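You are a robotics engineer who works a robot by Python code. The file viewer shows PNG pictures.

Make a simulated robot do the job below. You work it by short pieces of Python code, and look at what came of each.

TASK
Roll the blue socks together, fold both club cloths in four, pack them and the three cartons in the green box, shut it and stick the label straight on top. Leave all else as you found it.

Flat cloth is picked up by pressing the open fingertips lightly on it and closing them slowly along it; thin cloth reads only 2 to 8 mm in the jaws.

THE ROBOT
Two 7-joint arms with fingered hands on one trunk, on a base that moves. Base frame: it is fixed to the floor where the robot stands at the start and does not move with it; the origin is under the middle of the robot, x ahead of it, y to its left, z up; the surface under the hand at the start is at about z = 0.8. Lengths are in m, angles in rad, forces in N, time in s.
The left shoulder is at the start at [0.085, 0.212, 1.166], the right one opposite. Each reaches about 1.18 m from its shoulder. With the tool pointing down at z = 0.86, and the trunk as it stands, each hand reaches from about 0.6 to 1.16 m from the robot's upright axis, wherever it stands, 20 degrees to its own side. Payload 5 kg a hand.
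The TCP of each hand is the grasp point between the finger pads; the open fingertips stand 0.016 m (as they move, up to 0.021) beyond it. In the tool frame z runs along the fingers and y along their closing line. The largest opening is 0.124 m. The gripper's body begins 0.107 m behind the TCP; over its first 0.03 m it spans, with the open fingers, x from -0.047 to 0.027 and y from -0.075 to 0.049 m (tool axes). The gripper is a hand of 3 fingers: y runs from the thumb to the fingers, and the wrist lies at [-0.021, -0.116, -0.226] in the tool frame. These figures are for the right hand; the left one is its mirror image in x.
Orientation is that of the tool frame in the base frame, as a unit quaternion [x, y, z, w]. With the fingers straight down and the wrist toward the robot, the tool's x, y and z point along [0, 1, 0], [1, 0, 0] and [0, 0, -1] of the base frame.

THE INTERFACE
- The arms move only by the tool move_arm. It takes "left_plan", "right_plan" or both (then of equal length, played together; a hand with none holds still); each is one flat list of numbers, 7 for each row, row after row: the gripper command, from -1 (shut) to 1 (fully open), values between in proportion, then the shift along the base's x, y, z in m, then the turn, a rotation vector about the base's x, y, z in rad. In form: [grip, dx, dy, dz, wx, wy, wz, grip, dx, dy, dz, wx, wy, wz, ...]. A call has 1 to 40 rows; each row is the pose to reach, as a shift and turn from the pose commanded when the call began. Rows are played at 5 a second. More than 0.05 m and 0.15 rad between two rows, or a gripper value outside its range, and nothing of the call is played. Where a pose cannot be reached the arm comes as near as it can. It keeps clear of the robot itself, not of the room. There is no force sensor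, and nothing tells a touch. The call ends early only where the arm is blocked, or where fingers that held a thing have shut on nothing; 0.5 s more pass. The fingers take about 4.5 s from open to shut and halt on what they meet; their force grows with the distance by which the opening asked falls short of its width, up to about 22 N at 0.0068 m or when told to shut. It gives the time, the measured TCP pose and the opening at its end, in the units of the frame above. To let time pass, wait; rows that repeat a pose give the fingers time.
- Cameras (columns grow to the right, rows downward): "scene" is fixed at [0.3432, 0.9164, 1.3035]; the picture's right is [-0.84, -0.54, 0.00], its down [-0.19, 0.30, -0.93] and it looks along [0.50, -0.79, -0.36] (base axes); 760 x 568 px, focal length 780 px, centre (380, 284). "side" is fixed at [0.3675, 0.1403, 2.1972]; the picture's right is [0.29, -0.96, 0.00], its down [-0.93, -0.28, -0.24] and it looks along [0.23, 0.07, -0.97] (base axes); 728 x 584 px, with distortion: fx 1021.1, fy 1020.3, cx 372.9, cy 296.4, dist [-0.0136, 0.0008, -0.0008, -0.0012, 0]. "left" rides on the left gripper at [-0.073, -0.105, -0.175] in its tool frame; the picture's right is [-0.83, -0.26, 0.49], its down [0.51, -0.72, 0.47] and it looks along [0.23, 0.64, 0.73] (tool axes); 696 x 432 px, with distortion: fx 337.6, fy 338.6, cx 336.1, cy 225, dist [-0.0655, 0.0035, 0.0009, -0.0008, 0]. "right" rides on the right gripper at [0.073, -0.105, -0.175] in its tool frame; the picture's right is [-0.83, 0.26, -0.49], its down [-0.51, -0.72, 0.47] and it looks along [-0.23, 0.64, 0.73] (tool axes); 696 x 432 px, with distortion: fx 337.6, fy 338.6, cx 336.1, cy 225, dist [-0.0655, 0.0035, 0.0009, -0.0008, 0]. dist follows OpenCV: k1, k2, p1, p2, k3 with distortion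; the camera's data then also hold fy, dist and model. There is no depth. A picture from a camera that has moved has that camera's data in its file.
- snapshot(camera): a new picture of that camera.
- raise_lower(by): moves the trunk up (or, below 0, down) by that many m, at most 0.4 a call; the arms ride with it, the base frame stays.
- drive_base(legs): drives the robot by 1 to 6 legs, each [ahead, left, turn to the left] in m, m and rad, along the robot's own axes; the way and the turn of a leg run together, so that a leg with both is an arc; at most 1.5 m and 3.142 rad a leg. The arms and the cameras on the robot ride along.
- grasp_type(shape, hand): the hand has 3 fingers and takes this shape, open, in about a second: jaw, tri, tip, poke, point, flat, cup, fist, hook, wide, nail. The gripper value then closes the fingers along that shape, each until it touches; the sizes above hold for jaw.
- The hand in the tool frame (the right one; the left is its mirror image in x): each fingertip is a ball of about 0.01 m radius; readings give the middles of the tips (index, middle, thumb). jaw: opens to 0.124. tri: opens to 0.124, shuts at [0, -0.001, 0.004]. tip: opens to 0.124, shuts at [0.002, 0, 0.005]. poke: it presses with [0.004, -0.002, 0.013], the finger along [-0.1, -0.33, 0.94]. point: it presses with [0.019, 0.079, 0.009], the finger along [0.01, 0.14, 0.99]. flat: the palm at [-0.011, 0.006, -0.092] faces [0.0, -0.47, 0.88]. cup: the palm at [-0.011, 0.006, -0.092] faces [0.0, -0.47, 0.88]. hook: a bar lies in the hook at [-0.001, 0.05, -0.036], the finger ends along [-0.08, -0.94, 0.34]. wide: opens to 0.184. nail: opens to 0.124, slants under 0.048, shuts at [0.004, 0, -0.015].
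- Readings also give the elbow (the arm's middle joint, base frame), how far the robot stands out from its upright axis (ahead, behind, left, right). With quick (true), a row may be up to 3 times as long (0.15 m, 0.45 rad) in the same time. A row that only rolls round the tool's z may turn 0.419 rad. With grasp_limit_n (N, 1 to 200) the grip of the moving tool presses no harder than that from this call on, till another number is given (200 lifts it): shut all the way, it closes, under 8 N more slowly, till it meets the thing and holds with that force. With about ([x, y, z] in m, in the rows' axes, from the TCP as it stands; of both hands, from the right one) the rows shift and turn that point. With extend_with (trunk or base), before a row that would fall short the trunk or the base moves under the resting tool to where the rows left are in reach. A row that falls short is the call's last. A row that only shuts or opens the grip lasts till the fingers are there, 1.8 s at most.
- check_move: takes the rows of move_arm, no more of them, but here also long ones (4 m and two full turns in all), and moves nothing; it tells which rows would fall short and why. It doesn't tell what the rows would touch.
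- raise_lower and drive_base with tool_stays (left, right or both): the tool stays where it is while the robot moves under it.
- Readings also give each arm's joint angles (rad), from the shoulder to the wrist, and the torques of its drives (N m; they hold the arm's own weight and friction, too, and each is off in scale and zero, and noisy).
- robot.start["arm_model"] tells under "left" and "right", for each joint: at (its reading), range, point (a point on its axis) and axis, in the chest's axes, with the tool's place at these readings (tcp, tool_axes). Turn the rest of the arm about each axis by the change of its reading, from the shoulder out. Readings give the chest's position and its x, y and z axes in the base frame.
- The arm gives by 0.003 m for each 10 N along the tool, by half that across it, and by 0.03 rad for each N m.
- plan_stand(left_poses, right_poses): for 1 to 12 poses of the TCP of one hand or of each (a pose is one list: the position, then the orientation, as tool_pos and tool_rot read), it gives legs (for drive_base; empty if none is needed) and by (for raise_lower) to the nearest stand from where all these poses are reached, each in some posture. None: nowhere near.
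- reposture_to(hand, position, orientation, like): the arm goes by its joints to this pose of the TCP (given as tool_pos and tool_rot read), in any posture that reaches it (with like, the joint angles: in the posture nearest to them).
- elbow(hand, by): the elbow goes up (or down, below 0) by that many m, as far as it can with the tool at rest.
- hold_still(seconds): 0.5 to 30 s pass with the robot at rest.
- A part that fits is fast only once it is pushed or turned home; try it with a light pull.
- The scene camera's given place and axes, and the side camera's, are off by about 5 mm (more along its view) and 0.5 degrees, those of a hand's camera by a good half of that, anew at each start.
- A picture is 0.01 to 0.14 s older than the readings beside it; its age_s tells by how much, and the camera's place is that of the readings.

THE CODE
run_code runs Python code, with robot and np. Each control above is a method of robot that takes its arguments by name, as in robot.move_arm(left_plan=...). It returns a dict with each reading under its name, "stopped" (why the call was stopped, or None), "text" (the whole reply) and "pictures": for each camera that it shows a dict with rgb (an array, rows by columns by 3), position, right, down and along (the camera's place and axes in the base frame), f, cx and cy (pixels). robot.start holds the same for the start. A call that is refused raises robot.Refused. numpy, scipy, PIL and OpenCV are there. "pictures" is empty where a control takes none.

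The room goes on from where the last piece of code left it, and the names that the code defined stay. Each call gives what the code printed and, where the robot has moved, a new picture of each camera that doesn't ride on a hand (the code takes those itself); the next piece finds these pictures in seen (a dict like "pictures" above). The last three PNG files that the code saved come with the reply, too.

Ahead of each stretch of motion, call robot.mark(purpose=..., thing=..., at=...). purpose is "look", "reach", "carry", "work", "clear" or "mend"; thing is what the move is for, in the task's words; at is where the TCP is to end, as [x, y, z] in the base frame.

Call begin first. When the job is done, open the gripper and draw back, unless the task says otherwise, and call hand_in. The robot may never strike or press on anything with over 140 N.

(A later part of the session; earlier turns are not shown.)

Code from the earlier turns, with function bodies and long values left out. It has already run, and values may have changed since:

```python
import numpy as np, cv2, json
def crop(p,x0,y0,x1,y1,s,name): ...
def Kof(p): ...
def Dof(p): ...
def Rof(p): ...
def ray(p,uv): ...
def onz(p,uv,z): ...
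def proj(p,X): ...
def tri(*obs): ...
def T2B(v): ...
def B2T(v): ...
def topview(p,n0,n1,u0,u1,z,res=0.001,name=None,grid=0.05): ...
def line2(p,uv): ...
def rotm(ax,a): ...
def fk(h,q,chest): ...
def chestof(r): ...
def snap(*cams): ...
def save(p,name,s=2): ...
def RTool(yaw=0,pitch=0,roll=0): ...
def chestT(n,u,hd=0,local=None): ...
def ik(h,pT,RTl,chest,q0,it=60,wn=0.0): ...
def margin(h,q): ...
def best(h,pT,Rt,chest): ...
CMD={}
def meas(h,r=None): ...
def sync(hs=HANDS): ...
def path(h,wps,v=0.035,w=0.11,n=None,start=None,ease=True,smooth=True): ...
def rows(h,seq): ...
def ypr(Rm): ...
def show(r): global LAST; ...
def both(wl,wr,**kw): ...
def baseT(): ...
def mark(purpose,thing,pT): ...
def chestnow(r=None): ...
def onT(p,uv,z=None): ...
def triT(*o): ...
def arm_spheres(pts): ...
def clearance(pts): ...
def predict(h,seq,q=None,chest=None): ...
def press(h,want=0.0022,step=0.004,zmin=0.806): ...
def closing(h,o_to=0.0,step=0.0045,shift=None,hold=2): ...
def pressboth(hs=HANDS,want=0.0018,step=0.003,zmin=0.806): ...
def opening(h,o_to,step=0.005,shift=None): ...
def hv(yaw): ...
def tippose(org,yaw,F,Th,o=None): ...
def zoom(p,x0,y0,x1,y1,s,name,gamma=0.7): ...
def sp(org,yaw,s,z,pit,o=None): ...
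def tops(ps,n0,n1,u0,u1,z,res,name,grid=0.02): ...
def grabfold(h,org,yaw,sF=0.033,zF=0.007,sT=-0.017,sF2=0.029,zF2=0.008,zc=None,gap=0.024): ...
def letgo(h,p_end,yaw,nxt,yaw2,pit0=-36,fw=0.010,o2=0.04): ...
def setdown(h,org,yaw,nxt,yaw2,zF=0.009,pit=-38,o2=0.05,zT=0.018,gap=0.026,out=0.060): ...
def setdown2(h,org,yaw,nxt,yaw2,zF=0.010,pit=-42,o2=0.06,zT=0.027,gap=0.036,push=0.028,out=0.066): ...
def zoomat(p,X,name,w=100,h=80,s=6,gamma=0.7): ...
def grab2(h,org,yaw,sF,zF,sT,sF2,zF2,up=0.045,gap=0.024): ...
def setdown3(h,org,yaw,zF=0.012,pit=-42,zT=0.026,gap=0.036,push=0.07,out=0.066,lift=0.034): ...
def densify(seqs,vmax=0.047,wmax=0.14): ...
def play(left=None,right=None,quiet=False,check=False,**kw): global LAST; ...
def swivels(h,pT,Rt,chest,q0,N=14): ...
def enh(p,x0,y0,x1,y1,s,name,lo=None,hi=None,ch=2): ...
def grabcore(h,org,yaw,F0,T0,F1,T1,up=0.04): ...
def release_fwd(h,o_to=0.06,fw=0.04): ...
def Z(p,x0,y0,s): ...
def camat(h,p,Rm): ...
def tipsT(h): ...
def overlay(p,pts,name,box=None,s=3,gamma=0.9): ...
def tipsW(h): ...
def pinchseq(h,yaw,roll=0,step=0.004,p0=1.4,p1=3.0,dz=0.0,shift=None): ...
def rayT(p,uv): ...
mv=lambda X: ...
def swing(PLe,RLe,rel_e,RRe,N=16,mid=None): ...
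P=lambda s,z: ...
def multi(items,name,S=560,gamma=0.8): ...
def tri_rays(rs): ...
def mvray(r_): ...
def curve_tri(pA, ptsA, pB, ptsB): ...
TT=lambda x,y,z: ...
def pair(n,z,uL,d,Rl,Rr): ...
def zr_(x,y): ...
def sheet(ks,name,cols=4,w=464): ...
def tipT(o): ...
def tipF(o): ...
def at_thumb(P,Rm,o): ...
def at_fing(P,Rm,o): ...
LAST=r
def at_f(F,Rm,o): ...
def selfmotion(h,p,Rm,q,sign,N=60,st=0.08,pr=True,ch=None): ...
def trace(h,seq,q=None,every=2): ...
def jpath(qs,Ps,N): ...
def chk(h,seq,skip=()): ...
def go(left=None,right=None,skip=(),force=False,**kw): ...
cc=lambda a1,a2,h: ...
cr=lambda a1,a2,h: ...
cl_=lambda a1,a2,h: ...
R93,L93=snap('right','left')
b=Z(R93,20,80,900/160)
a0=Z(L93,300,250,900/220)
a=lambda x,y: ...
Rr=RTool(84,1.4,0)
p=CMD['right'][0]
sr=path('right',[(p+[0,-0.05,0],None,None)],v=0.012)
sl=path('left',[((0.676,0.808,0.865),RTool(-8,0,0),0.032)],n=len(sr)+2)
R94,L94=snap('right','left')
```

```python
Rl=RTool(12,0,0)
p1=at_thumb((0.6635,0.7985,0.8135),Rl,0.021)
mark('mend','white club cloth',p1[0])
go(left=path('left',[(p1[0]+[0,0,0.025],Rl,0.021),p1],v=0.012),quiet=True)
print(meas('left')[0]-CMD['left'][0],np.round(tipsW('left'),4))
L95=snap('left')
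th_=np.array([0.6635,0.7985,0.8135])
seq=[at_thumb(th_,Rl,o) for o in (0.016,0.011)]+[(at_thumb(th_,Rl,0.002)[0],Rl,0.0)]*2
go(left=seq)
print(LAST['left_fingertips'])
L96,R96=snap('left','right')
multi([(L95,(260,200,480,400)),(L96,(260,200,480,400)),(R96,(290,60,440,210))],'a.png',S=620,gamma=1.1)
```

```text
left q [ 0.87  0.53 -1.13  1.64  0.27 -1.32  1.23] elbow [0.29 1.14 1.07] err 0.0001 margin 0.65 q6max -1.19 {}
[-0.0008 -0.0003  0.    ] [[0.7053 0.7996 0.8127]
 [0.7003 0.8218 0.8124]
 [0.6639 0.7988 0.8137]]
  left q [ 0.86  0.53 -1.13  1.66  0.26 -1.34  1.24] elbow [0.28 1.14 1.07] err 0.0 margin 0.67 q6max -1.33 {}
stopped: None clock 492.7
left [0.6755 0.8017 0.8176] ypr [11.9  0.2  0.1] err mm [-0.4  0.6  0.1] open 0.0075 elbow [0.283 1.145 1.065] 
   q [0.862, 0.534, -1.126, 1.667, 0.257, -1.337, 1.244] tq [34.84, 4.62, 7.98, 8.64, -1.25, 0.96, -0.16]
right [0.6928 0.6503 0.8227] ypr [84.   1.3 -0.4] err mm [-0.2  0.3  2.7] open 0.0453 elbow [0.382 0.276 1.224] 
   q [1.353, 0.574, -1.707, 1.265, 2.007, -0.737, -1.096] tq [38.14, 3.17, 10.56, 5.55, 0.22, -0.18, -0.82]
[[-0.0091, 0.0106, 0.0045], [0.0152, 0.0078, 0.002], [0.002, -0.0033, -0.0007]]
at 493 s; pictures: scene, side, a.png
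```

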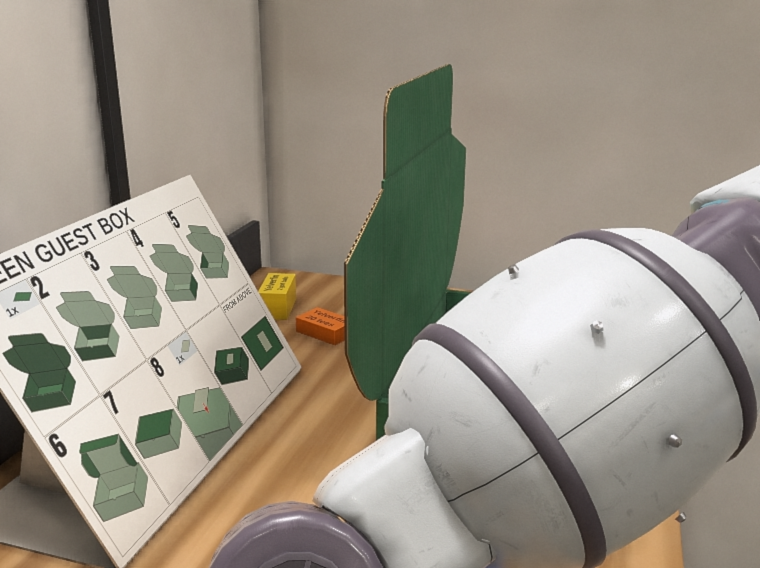

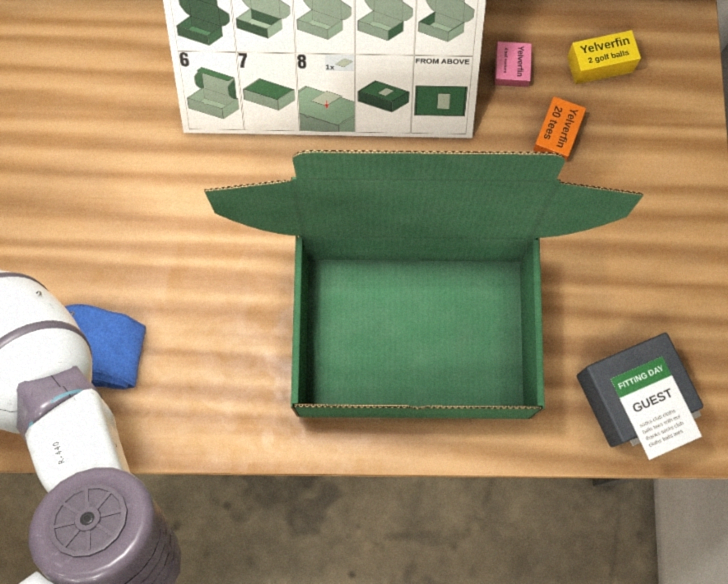

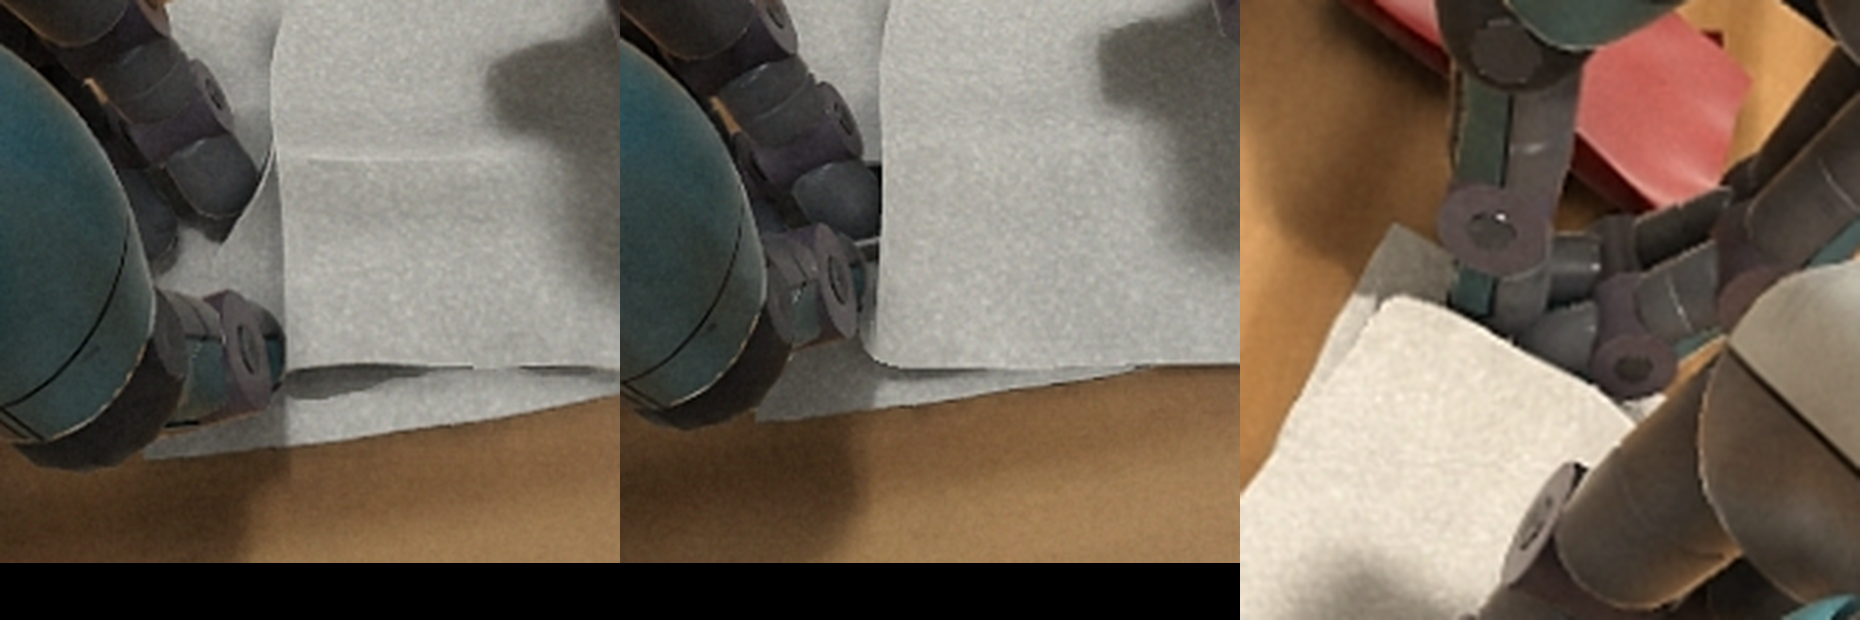

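```python
p=CMD['left'][0]
mark('mend','white club cloth',p+[-0.016,0.038,0])
go(left=path('left',[(p+[-0.016,0.038,0.0005],RTool(8,0,0),None)],v=0.007))
print(LAST['left_fingertips'])
L97,R97=snap('left','right')
multi([(L97,(260,150,560,420)),(R97,(270,40,440,210))],'a.png',S=800,gamma=1.1)
```

```text
left q [ 0.84  0.63 -1.12  1.73  0.3  -1.27  1.19] elbow [0.26 1.19 1.08] err 0.0001 margin 0.68 q6max -1.27 {}
stopped: None clock 494.9
left [0.6591 0.8388 0.8185] ypr [8.  0.3 0. ] err mm [-0.8 -0.3  0.5] open 0.0045 elbow [0.262 1.185 1.078] 
   q [0.843, 0.632, -1.127, 1.731, 0.297, -1.265, 1.194] tq [32.98, 7.7, 8.03, 8.27, -1.43, 0.96, -0.12]
right [0.6928 0.6502 0.823 ] ypr [84.   1.2 -0.3] err mm [-0.2  0.2  3. ] open 0.0435 elbow [0.383 0.277 1.224] 
   q [1.351, 0.572, -1.709, 1.264, 2.007, -0.737, -1.096] tq [38.15, 2.28, 10.01, 5.81, 0.14, -0.05, -0.77]
[[-0.0088, 0.0094, 0.0037], [0.0146, 0.0079, 0.0018], [0.0024, -0.0018, 0.0001]]
at 495 s; pictures: scene, side, a.png
```

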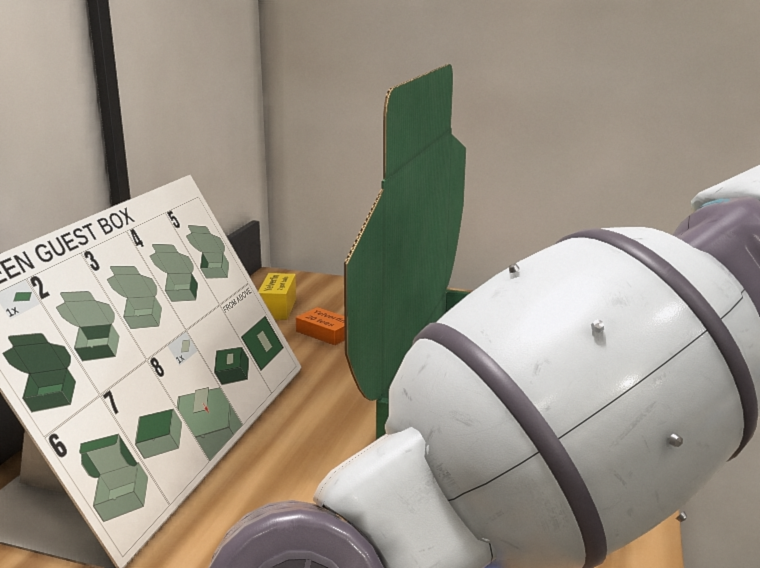

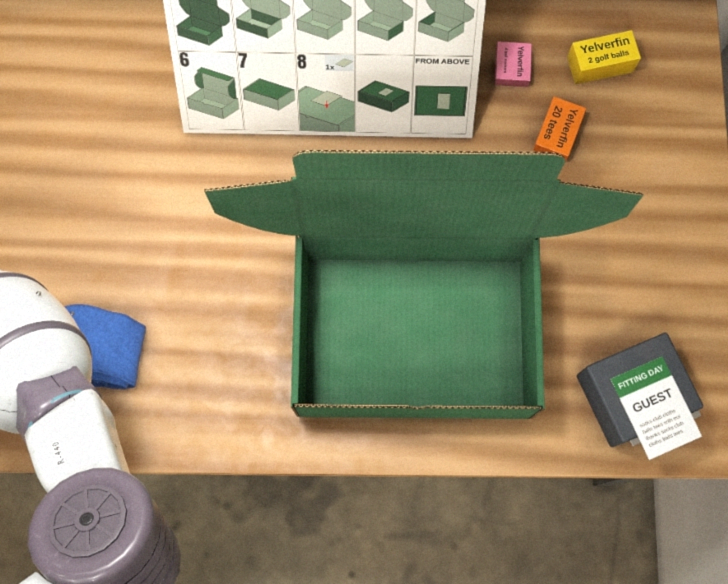

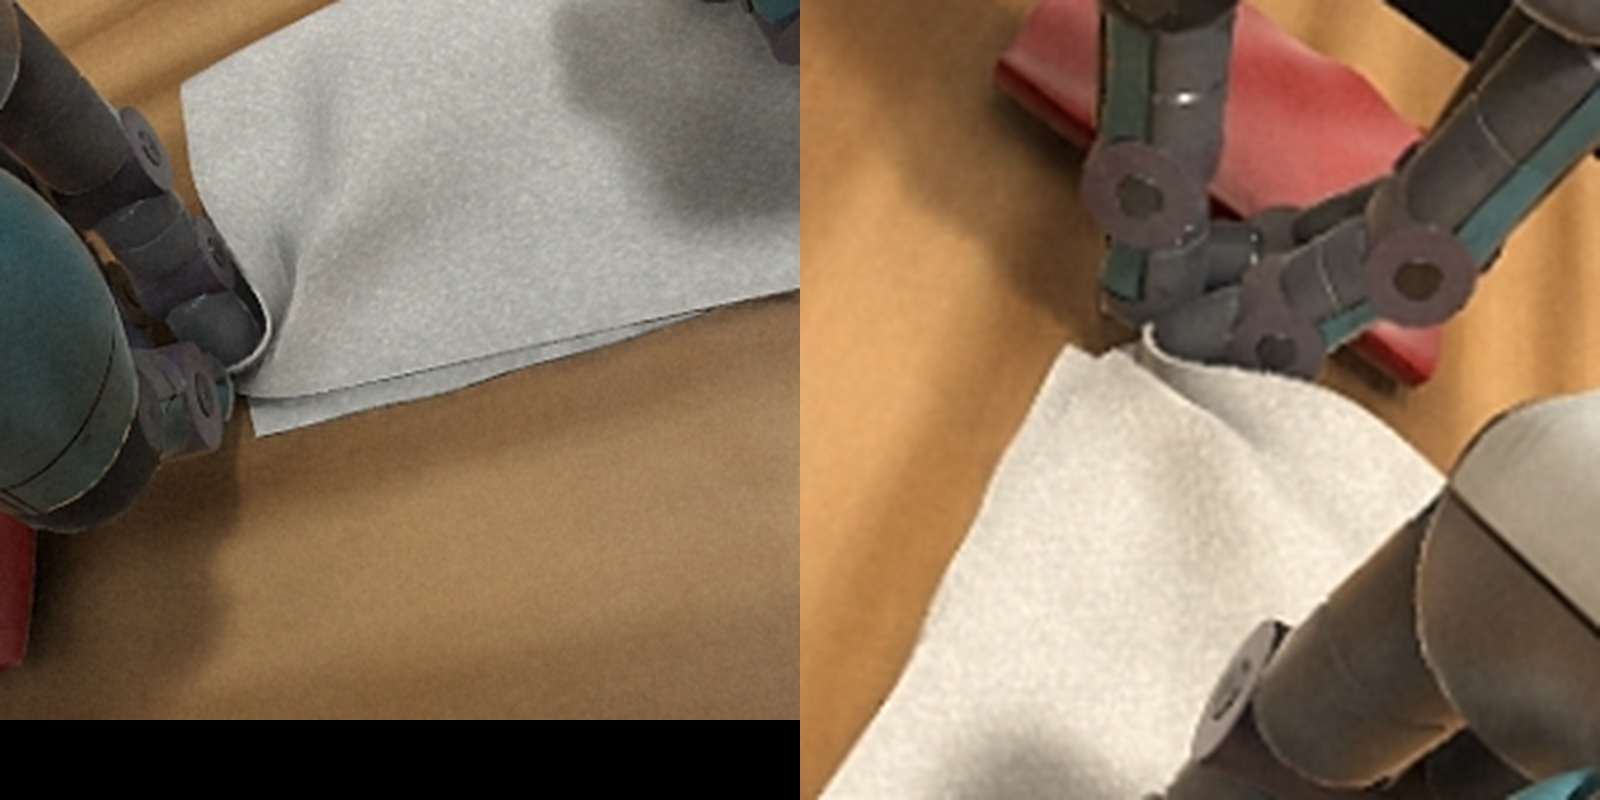

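```python
p,Rm,_=CMD['left'];F=p+Rm@np.array([0,0.009,0.005])
sl=[at_f(F+[0,0.001*k,0.0007*k],Rm,o) for k,o in enumerate([0.012,0.018,0.024])]
st=list(sl[-1])
sl+=path('left',[(st[0]+[0,0.014,0.025],None,None),((0.66,0.885,0.89),RTool(-40,0,0),0.04),((0.675,0.915,0.89),RTool(-80,0,0),0.045)],v=0.03,w=0.14,start=st)
pr=CMD['right'][0]
sr=[tuple(CMD['right'])]*6+path('right',[(pr+[0,0,0.025],None,0.06),((0.70,0.70,0.875),RTool(83,1.4,0),0.06)],n=len(sl)-6)
mark('clear','white club cloth',(0.70,0.70,0.875))
go(left=sl,right=sr)
L98,R98=snap('left','right');save(L98,'a.png',1.6);save(R98,'b.png',1.6)
tops([L98,R98],0.58,0.80,0.55,0.88,0.806,0.0005,'c.png')
```

```text
left q [ 1.13  0.79 -1.24  1.42  1.73 -1.02 -1.  ] elbow [0.29 1.25 1.19] err 0.0003 margin 0.68 q6max -0.79 {}
  right q [ 1.43  0.53 -1.73  1.31  1.98 -0.73 -0.95] elbow [0.4  0.3  1.25] err 0.0 margin 0.83 q6max -0.73 {}
stopped: None clock 499.0
left [0.6749 0.915  0.8904] ypr [-80.1   0.1  -0. ] err mm [-0.1 -0.   0.4] open 0.0441 elbow [0.294 1.245 1.186] 
   q [1.119, 0.791, -1.21, 1.426, 1.721, -1.031, -1.0] tq [36.87, 9.31, 9.08, 4.25, 0.87, 1.41, 0.01]
right [0.6999 0.7001 0.8753] ypr [83.1  1.5 -0.2] err mm [-0.1  0.1  0.3] open 0.0597 elbow [0.403 0.294 1.256] 
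   q [1.438, 0.531, -1.742, 1.318, 1.981, -0.724, -0.949] tq [43.4, 0.72, 13.76, 5.94, 0.8, 0.13, -0.64]
at 499 s; pictures: scene, side, b.png, _t.png, c.png
```

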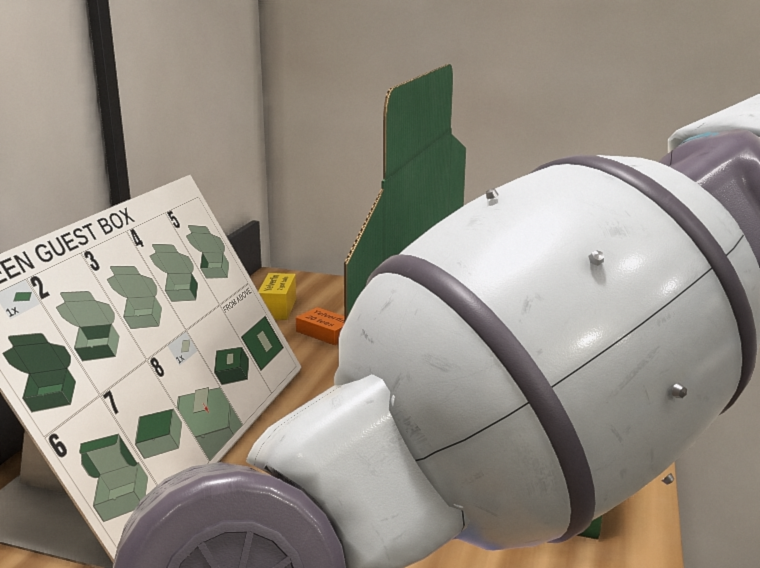

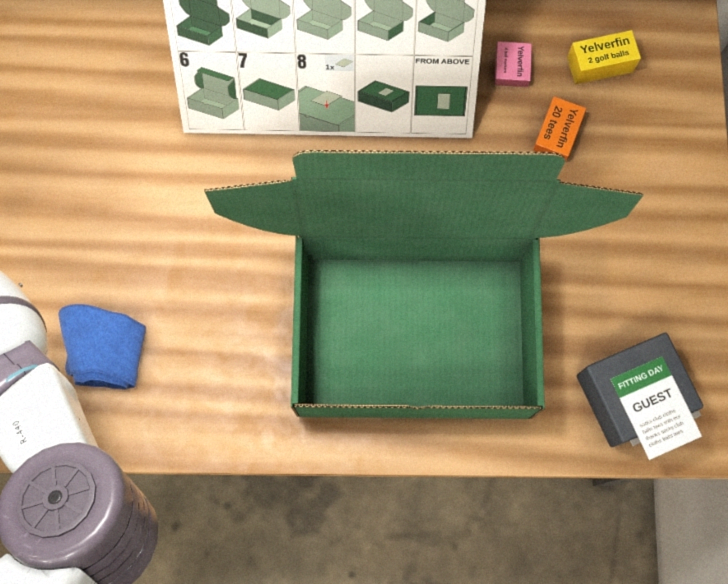

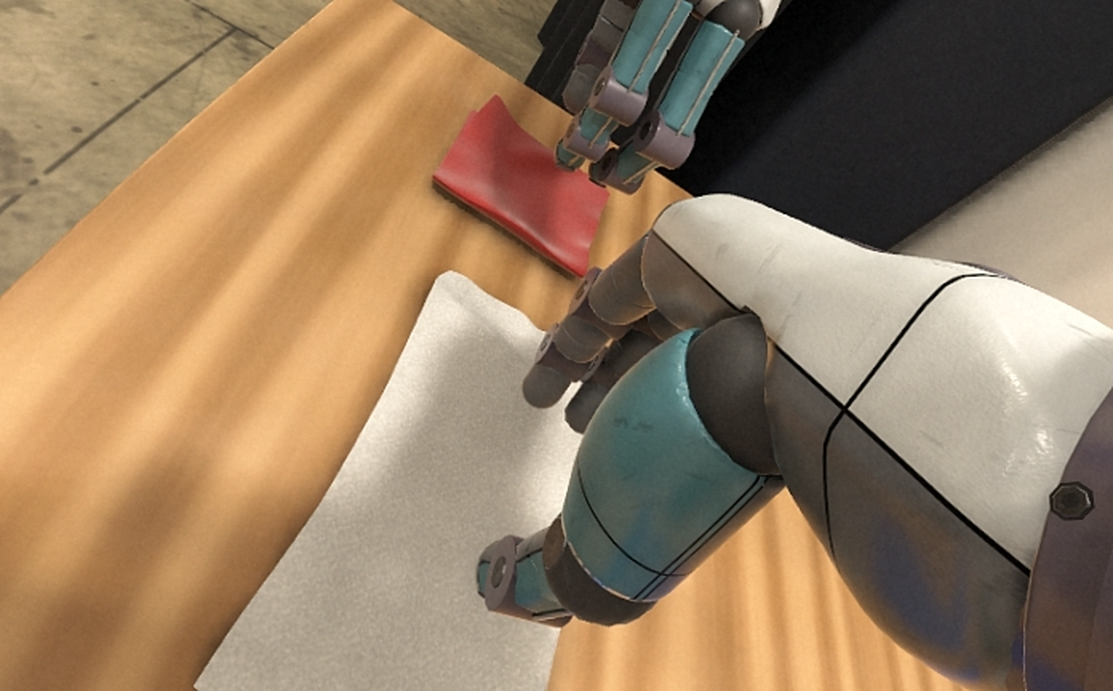

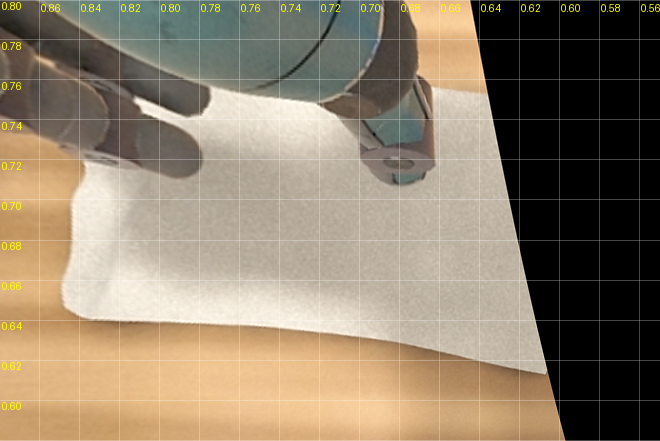

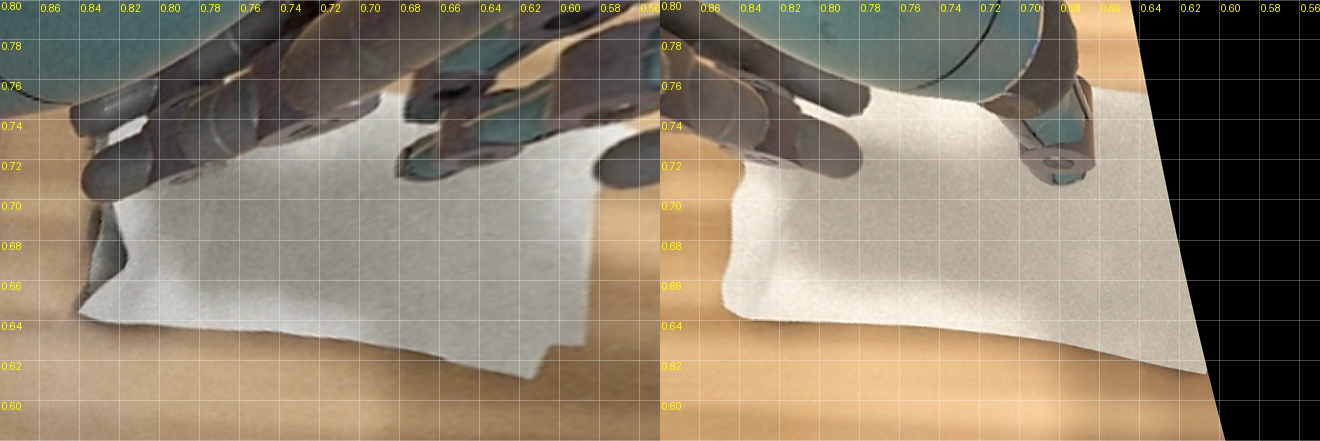

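```python
Rr=RTool(85,1.2,0);G=np.array([0.703,0.7105,0.8215])
mark('work','white club cloth',G)
go(right=path('right',[(G+[0,0,0.015],Rr,0.06),(G,Rr,0.06)],v=0.013),quiet=True)
press('right',want=0.0045,step=0.003,zmin=0.812)
print(np.round(tipsW('right'),4),meas('right')[0]-CMD['right'][0])
L99,R99=snap('left','right')
s=pinchseq('right',85,0,step=0.0052,p0=1.2,p1=2.6,dz=0.0,shift=-0.026*hv(85))
print(len(s))
go(right=s)
print(LAST['right_fingertips'])
L100,R100=snap('left','right');save(L100,'a.png',1.6);save(R100,'b.png',1.6)
tops([L100,R100],0.58,0.80,0.55,0.88,0.806,0.0005,'c.png')
```

```text
right q [ 1.36  0.46 -1.72  1.2   2.01 -0.73 -1.06] elbow [0.41 0.32 1.22] err 0.0002 margin 0.83 q6max -0.73 {}
right z cmd 0.8185 meas 0.8216 tq 39.9
right z cmd 0.8165 meas 0.8214 tq 36.55
[[0.6977 0.7505 0.8176]
 [0.7223 0.749  0.817 ]
 [0.6994 0.6706 0.817 ]] [-0.0002  0.001   0.0049]
11
  right q [ 1.33  0.51 -1.68  1.2   2.03 -0.75 -1.13] elbow [0.39 0.3  1.21] err 0.0001 margin 0.83 q6max -0.74 {}
stopped: None clock 504.8
left [0.674  0.9149 0.8903] ypr [-80.1   0.1  -0. ] err mm [-1.  -0.1  0.3] open 0.0441 elbow [0.294 1.246 1.186] 
   q [1.121, 0.792, -1.208, 1.429, 1.717, -1.031, -0.997] tq [36.73, 8.82, 9.63, 3.81, 1.25, 1.09, -0.17]
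right [0.7003 0.6861 0.8206] ypr [85.1  2.9 -0.2] err mm [-0.5  1.5  4.1] open 0.0129 elbow [0.392 0.301 1.211] 
   q [1.33, 0.513, -1.672, 1.213, 2.018, -0.749, -1.122] tq [38.49, 2.68, 9.59, 5.11, -0.09, -0.54, -0.78]
[[0.0076, 0.0129, 0.0039], [-0.0157, 0.0141, 0.0034], [0.0005, -0.0076, -0.0003]]
at 505 s; pictures: scene, side, b.png, _t.png, c.png
```

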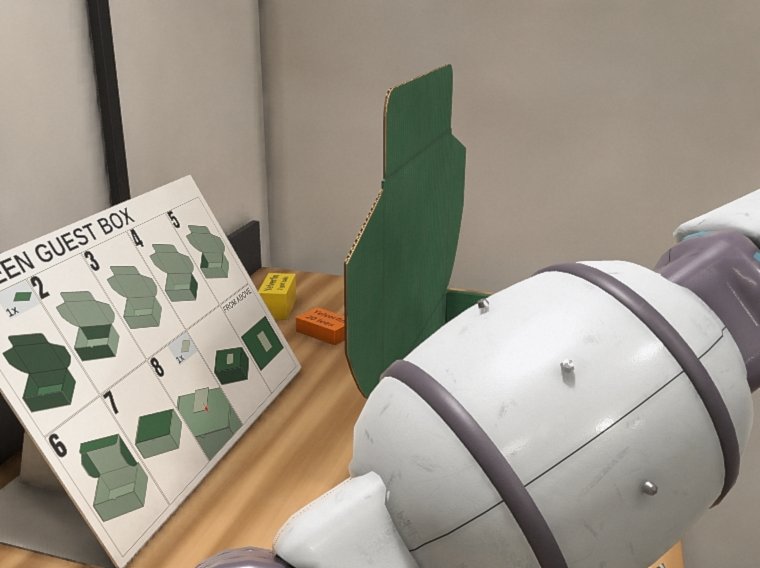

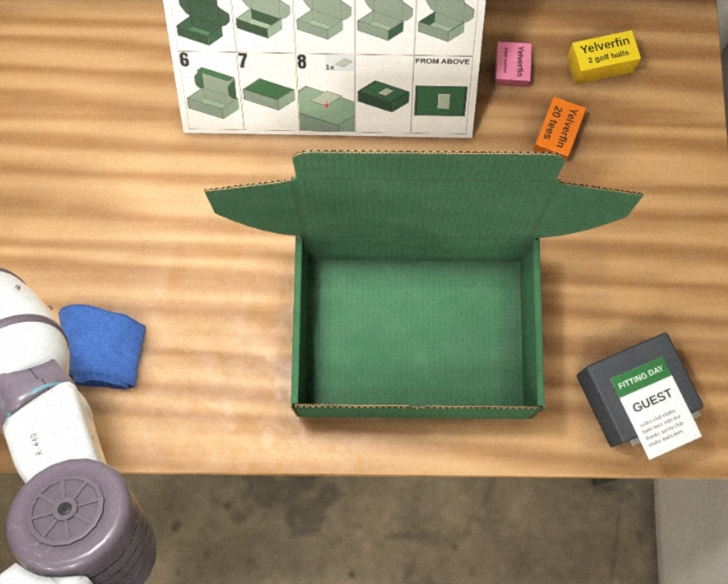

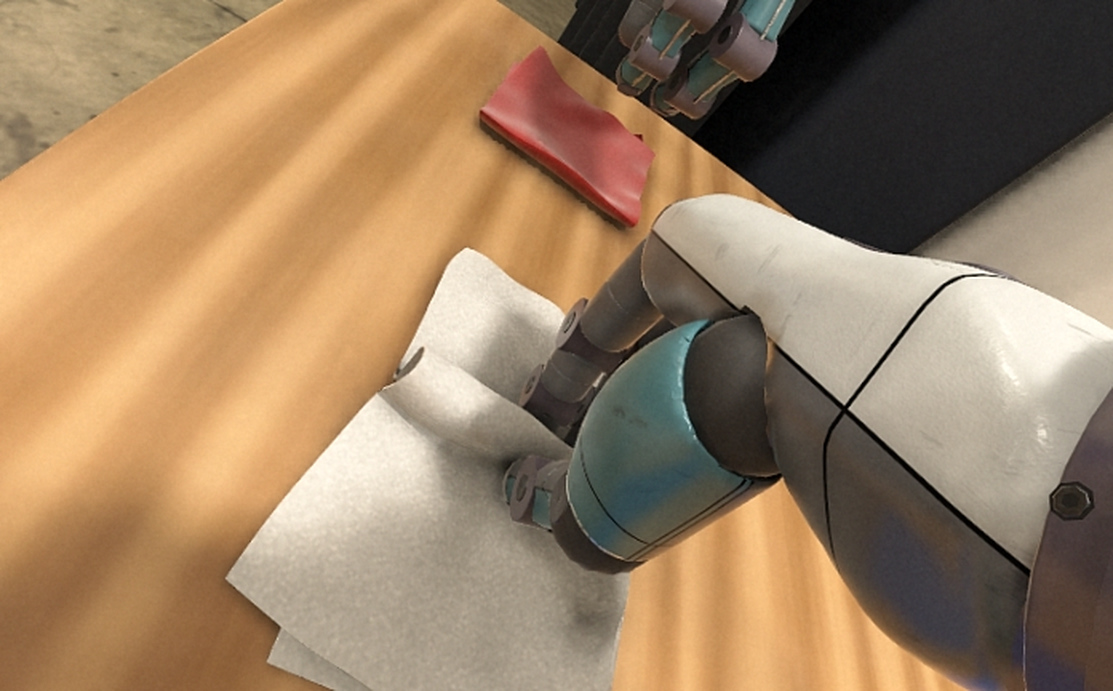

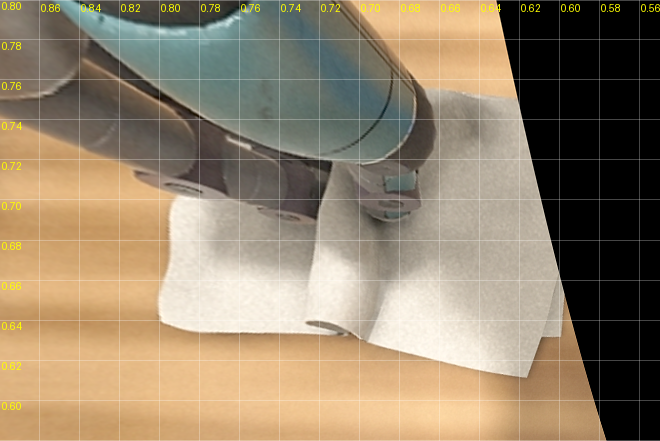

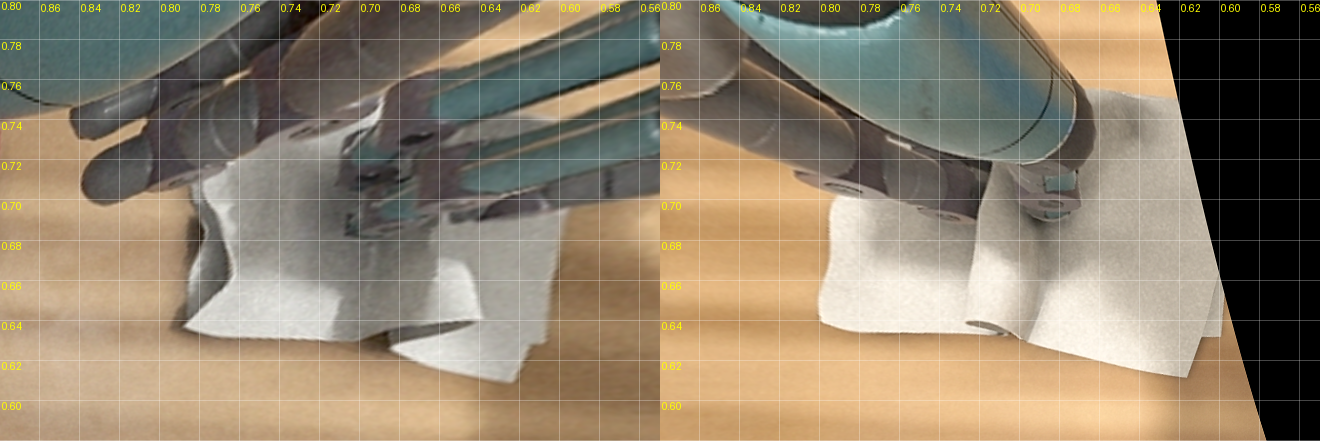

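```python
import inspect
S101,L101,R101=snap('scene','left','right')
save(S101,'a.png',1.5);save(L101,'b.png',1.6);save(R101,'c.png',1.6)
show(LAST)
```

```text
stopped: None clock 504.8
left [0.674  0.9149 0.8903] ypr [-80.1   0.1  -0. ] err mm [-1.  -0.1  0.3] open 0.0441 elbow [0.294 1.246 1.186] 
   q [1.121, 0.792, -1.208, 1.429, 1.717, -1.031, -0.997] tq [36.73, 8.82, 9.63, 3.81, 1.25, 1.09, -0.17]
right [0.7003 0.6861 0.8206] ypr [85.1  2.9 -0.2] err mm [-0.5  1.5  4.1] open 0.0129 elbow [0.392 0.301 1.211] 
   q [1.33, 0.513, -1.672, 1.213, 2.018, -0.749, -1.122] tq [38.49, 2.68, 9.59, 5.11, -0.09, -0.54, -0.78]
at 505 s; pictures: a.png, b.png, c.png
```

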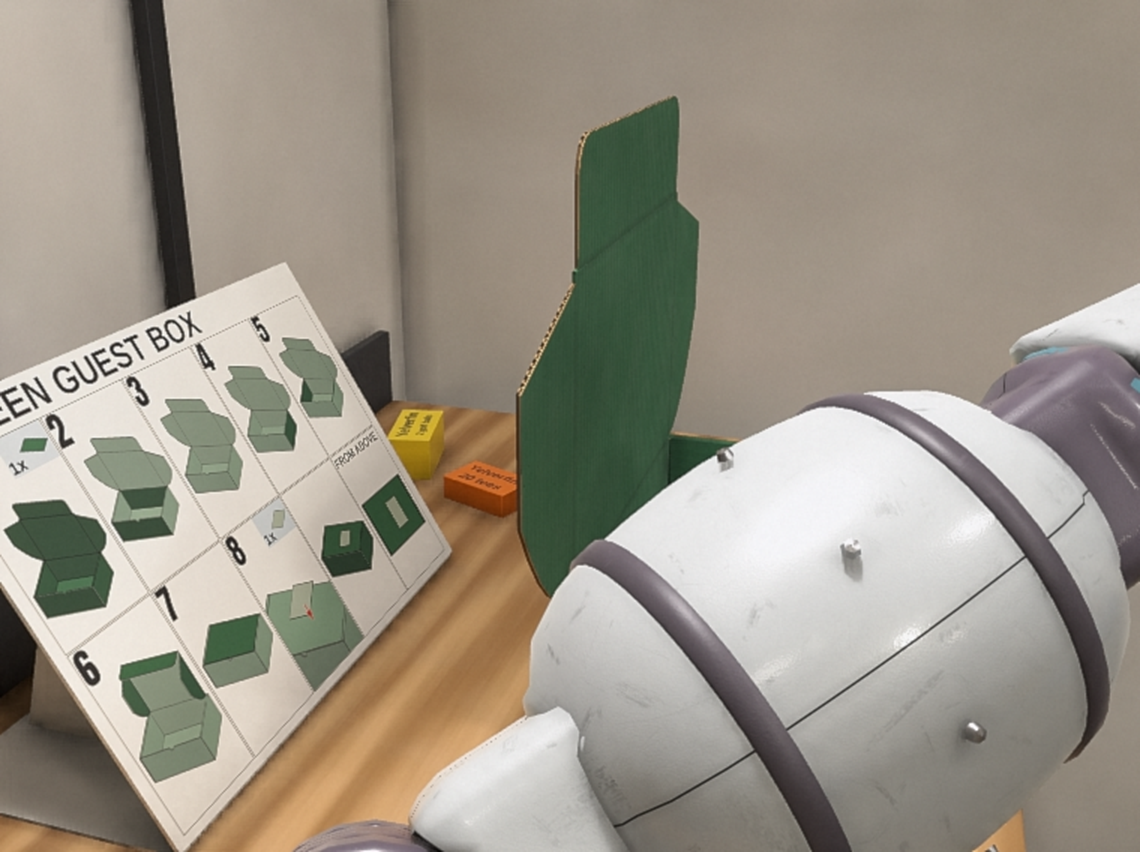

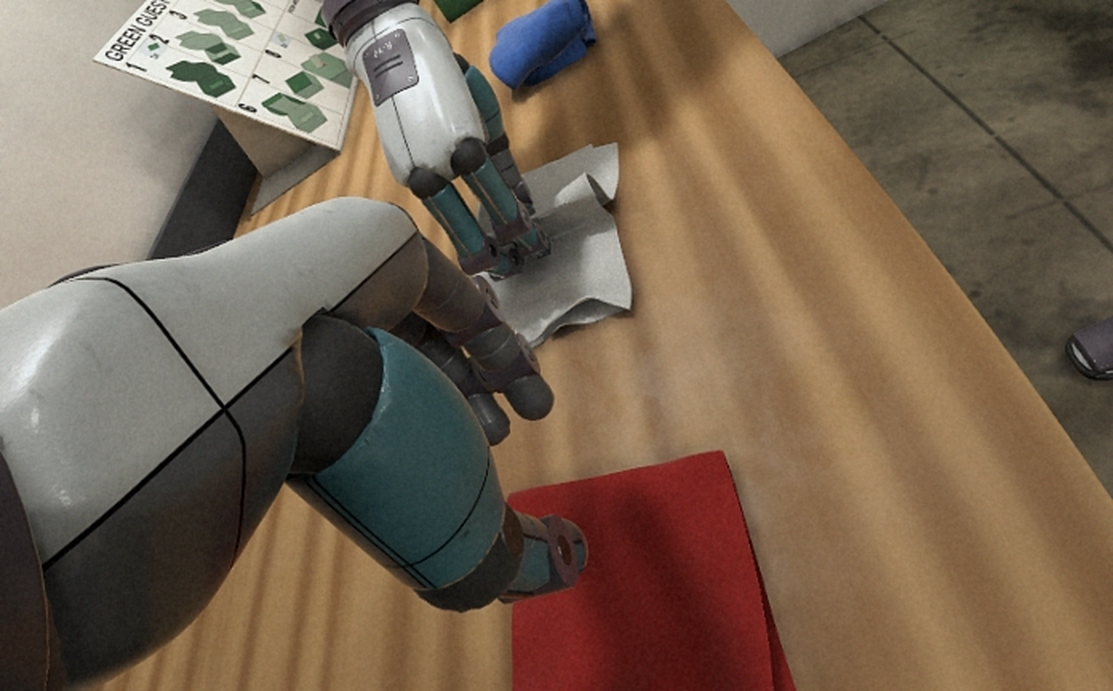

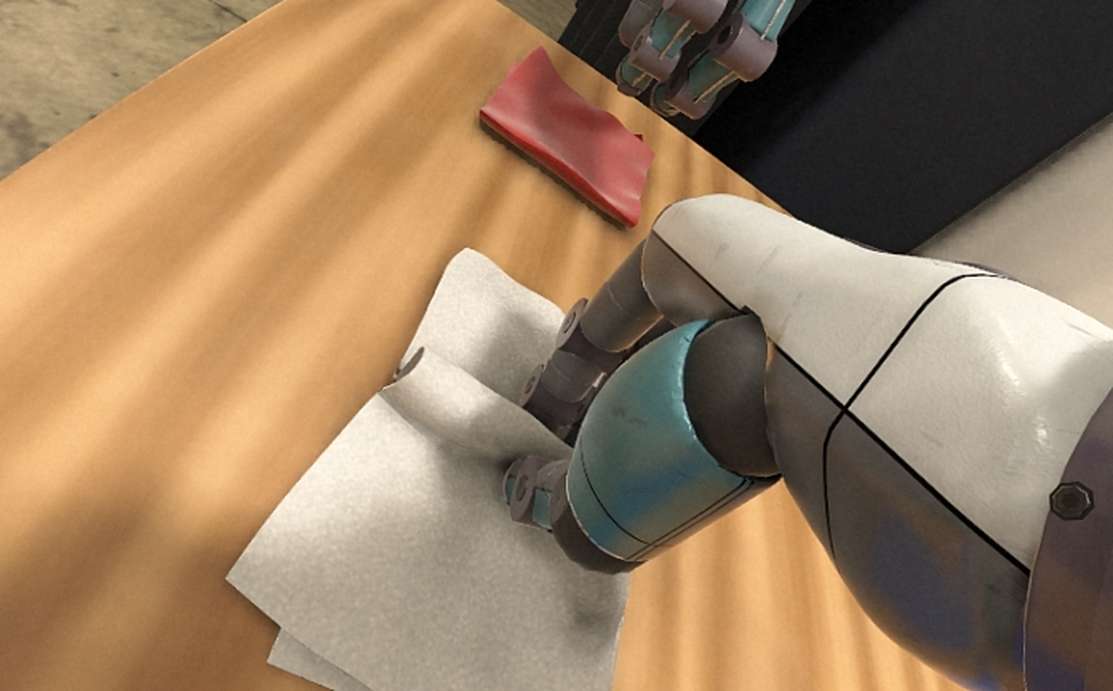

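```python
mark('work','white club cloth',[0.70,0.686,0.955])
p0=CMD['right'][0].copy()
seq=path('right',[(p0+[0,0,0.02],None,0.0),([p0[0],p0[1],0.955],RTool(87,0,0),0.0)],v=0.016)
r=go(right=seq,skip=('table',))
L102,R102=snap('left','right')
zoom(L102,200,0,480,260,3,'a.png');zoom(R102,100,150,450,432,3,'b.png')
```

```text
right q [ 1.53  0.57 -1.7   1.38  1.99 -0.86 -0.94] elbow [0.4  0.28 1.29] err 0.0002 margin 0.85 q6max -0.75 {}
stopped: None clock 507.7
left [0.6747 0.9148 0.8899] ypr [-80.1   0.1  -0. ] err mm [-0.3 -0.2 -0.1] open 0.0441 elbow [0.294 1.246 1.186] 
   q [1.119, 0.791, -1.208, 1.428, 1.719, -1.031, -0.998] tq [37.97, 9.13, 10.01, 4.52, 1.27, 1.08, -0.16]
right [0.7003 0.6848 0.9556] ypr [87.3  0.1 -0.2] err mm [-0.4  0.2  0.6] open 0.0057 elbow [0.403 0.276 1.299] 
   q [1.538, 0.574, -1.719, 1.384, 2.002, -0.852, -0.951] tq [42.81, 0.46, 14.36, 4.95, 0.87, 0.13, -0.7]
at 508 s; pictures: scene, side, a.png, b.png
```

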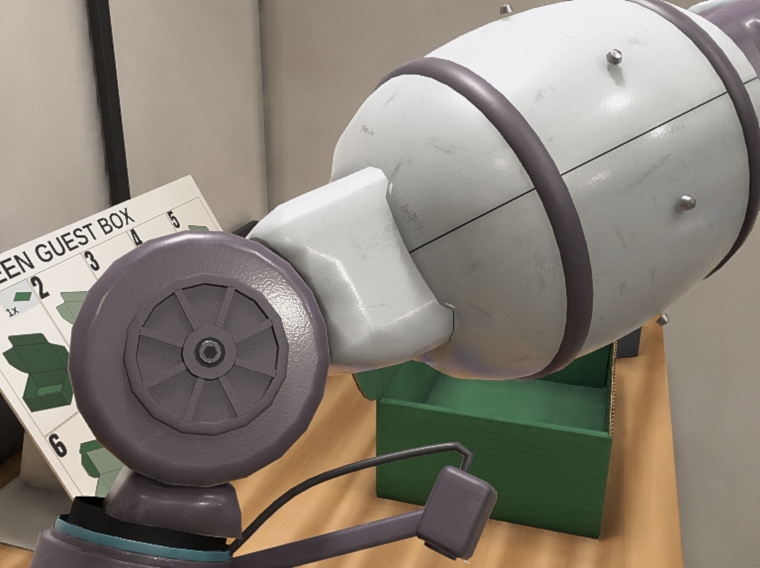

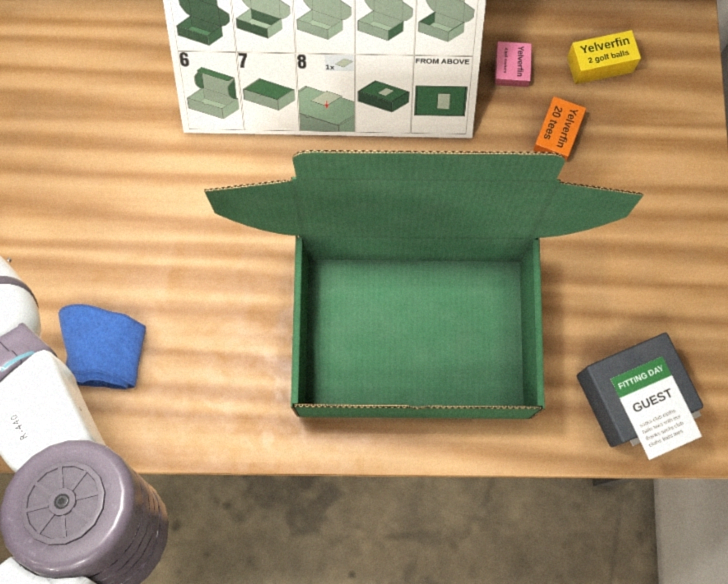

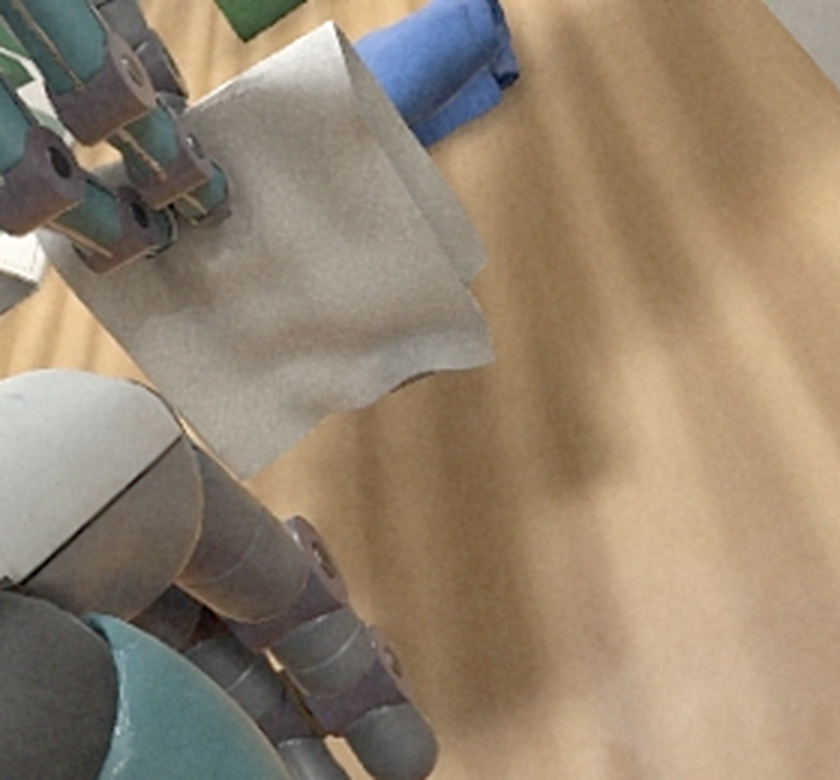

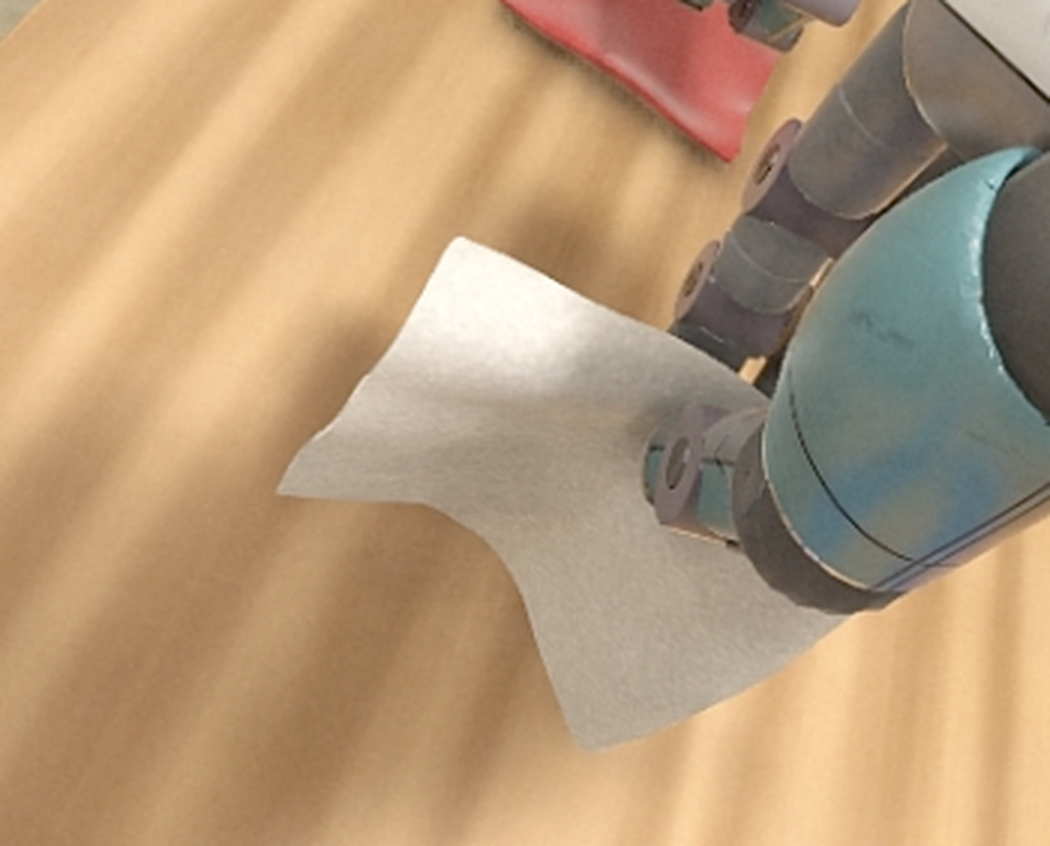

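```python
print('crest near',triT((L102,(310,7.3)),(R102,(253.3,229.3))))
print('-u half near corner',triT((L102,(362.3,86.7)),(R102,(192.3,314))))
def onU(p,uv,u):
    o,d=rayT(p,uv);return o+d*(u-o[1])/d[1]
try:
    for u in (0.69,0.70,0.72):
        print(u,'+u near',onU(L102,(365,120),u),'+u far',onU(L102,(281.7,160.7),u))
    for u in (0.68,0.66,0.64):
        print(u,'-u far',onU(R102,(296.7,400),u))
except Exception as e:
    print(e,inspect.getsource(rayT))
multi([(L102,(280,0,400,140)),(R102,(170,210,330,420))],'a.png',800,0.8)
```

```text
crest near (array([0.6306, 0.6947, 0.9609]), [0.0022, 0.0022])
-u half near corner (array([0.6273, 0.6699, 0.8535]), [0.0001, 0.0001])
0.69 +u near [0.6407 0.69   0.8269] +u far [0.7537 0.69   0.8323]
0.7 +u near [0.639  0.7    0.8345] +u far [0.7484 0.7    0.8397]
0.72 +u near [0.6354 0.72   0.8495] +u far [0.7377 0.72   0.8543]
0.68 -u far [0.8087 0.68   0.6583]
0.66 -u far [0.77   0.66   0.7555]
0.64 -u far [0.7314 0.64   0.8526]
at 508 s; pictures: a.png
```

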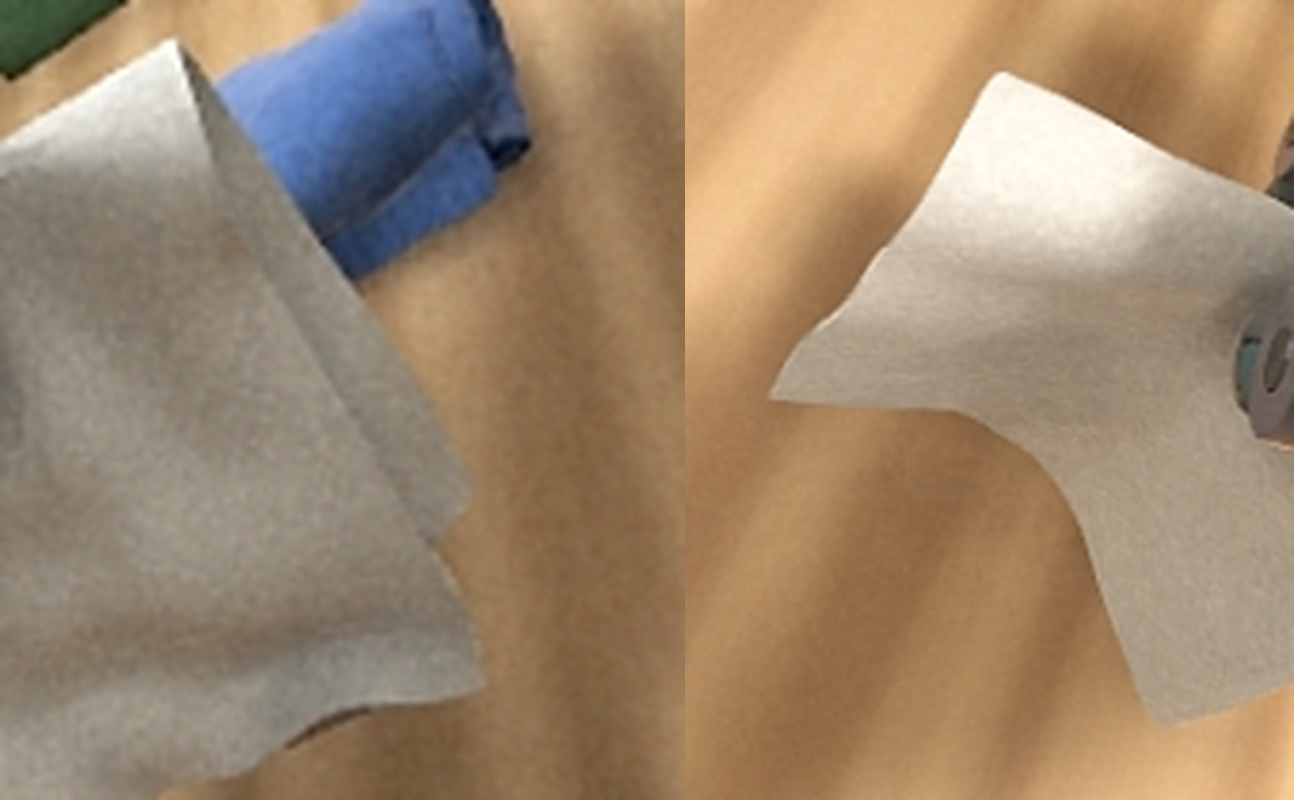

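```python
tops([L102,R101],0.57,0.79,0.84,1.08,0.812,0.0004,'a.png')
seq=path('right',[([0.70,0.680,0.905],RTool(88,14,0),0.0),([0.70,0.635,0.862],RTool(89,20,0),0.0),([0.70,0.588,0.832],RTool(89,20,0),0.0)],v=0.02)
chk('right',seq)
print(len(seq))
```

```text
right q [ 1.15  0.64 -1.41  1.09  2.36 -0.98 -1.64] elbow [0.34 0.25 1.17] err 0.0003 margin 0.51 q6max -0.82 {}
11
at 508 s; pictures: _t.png, a.png
```

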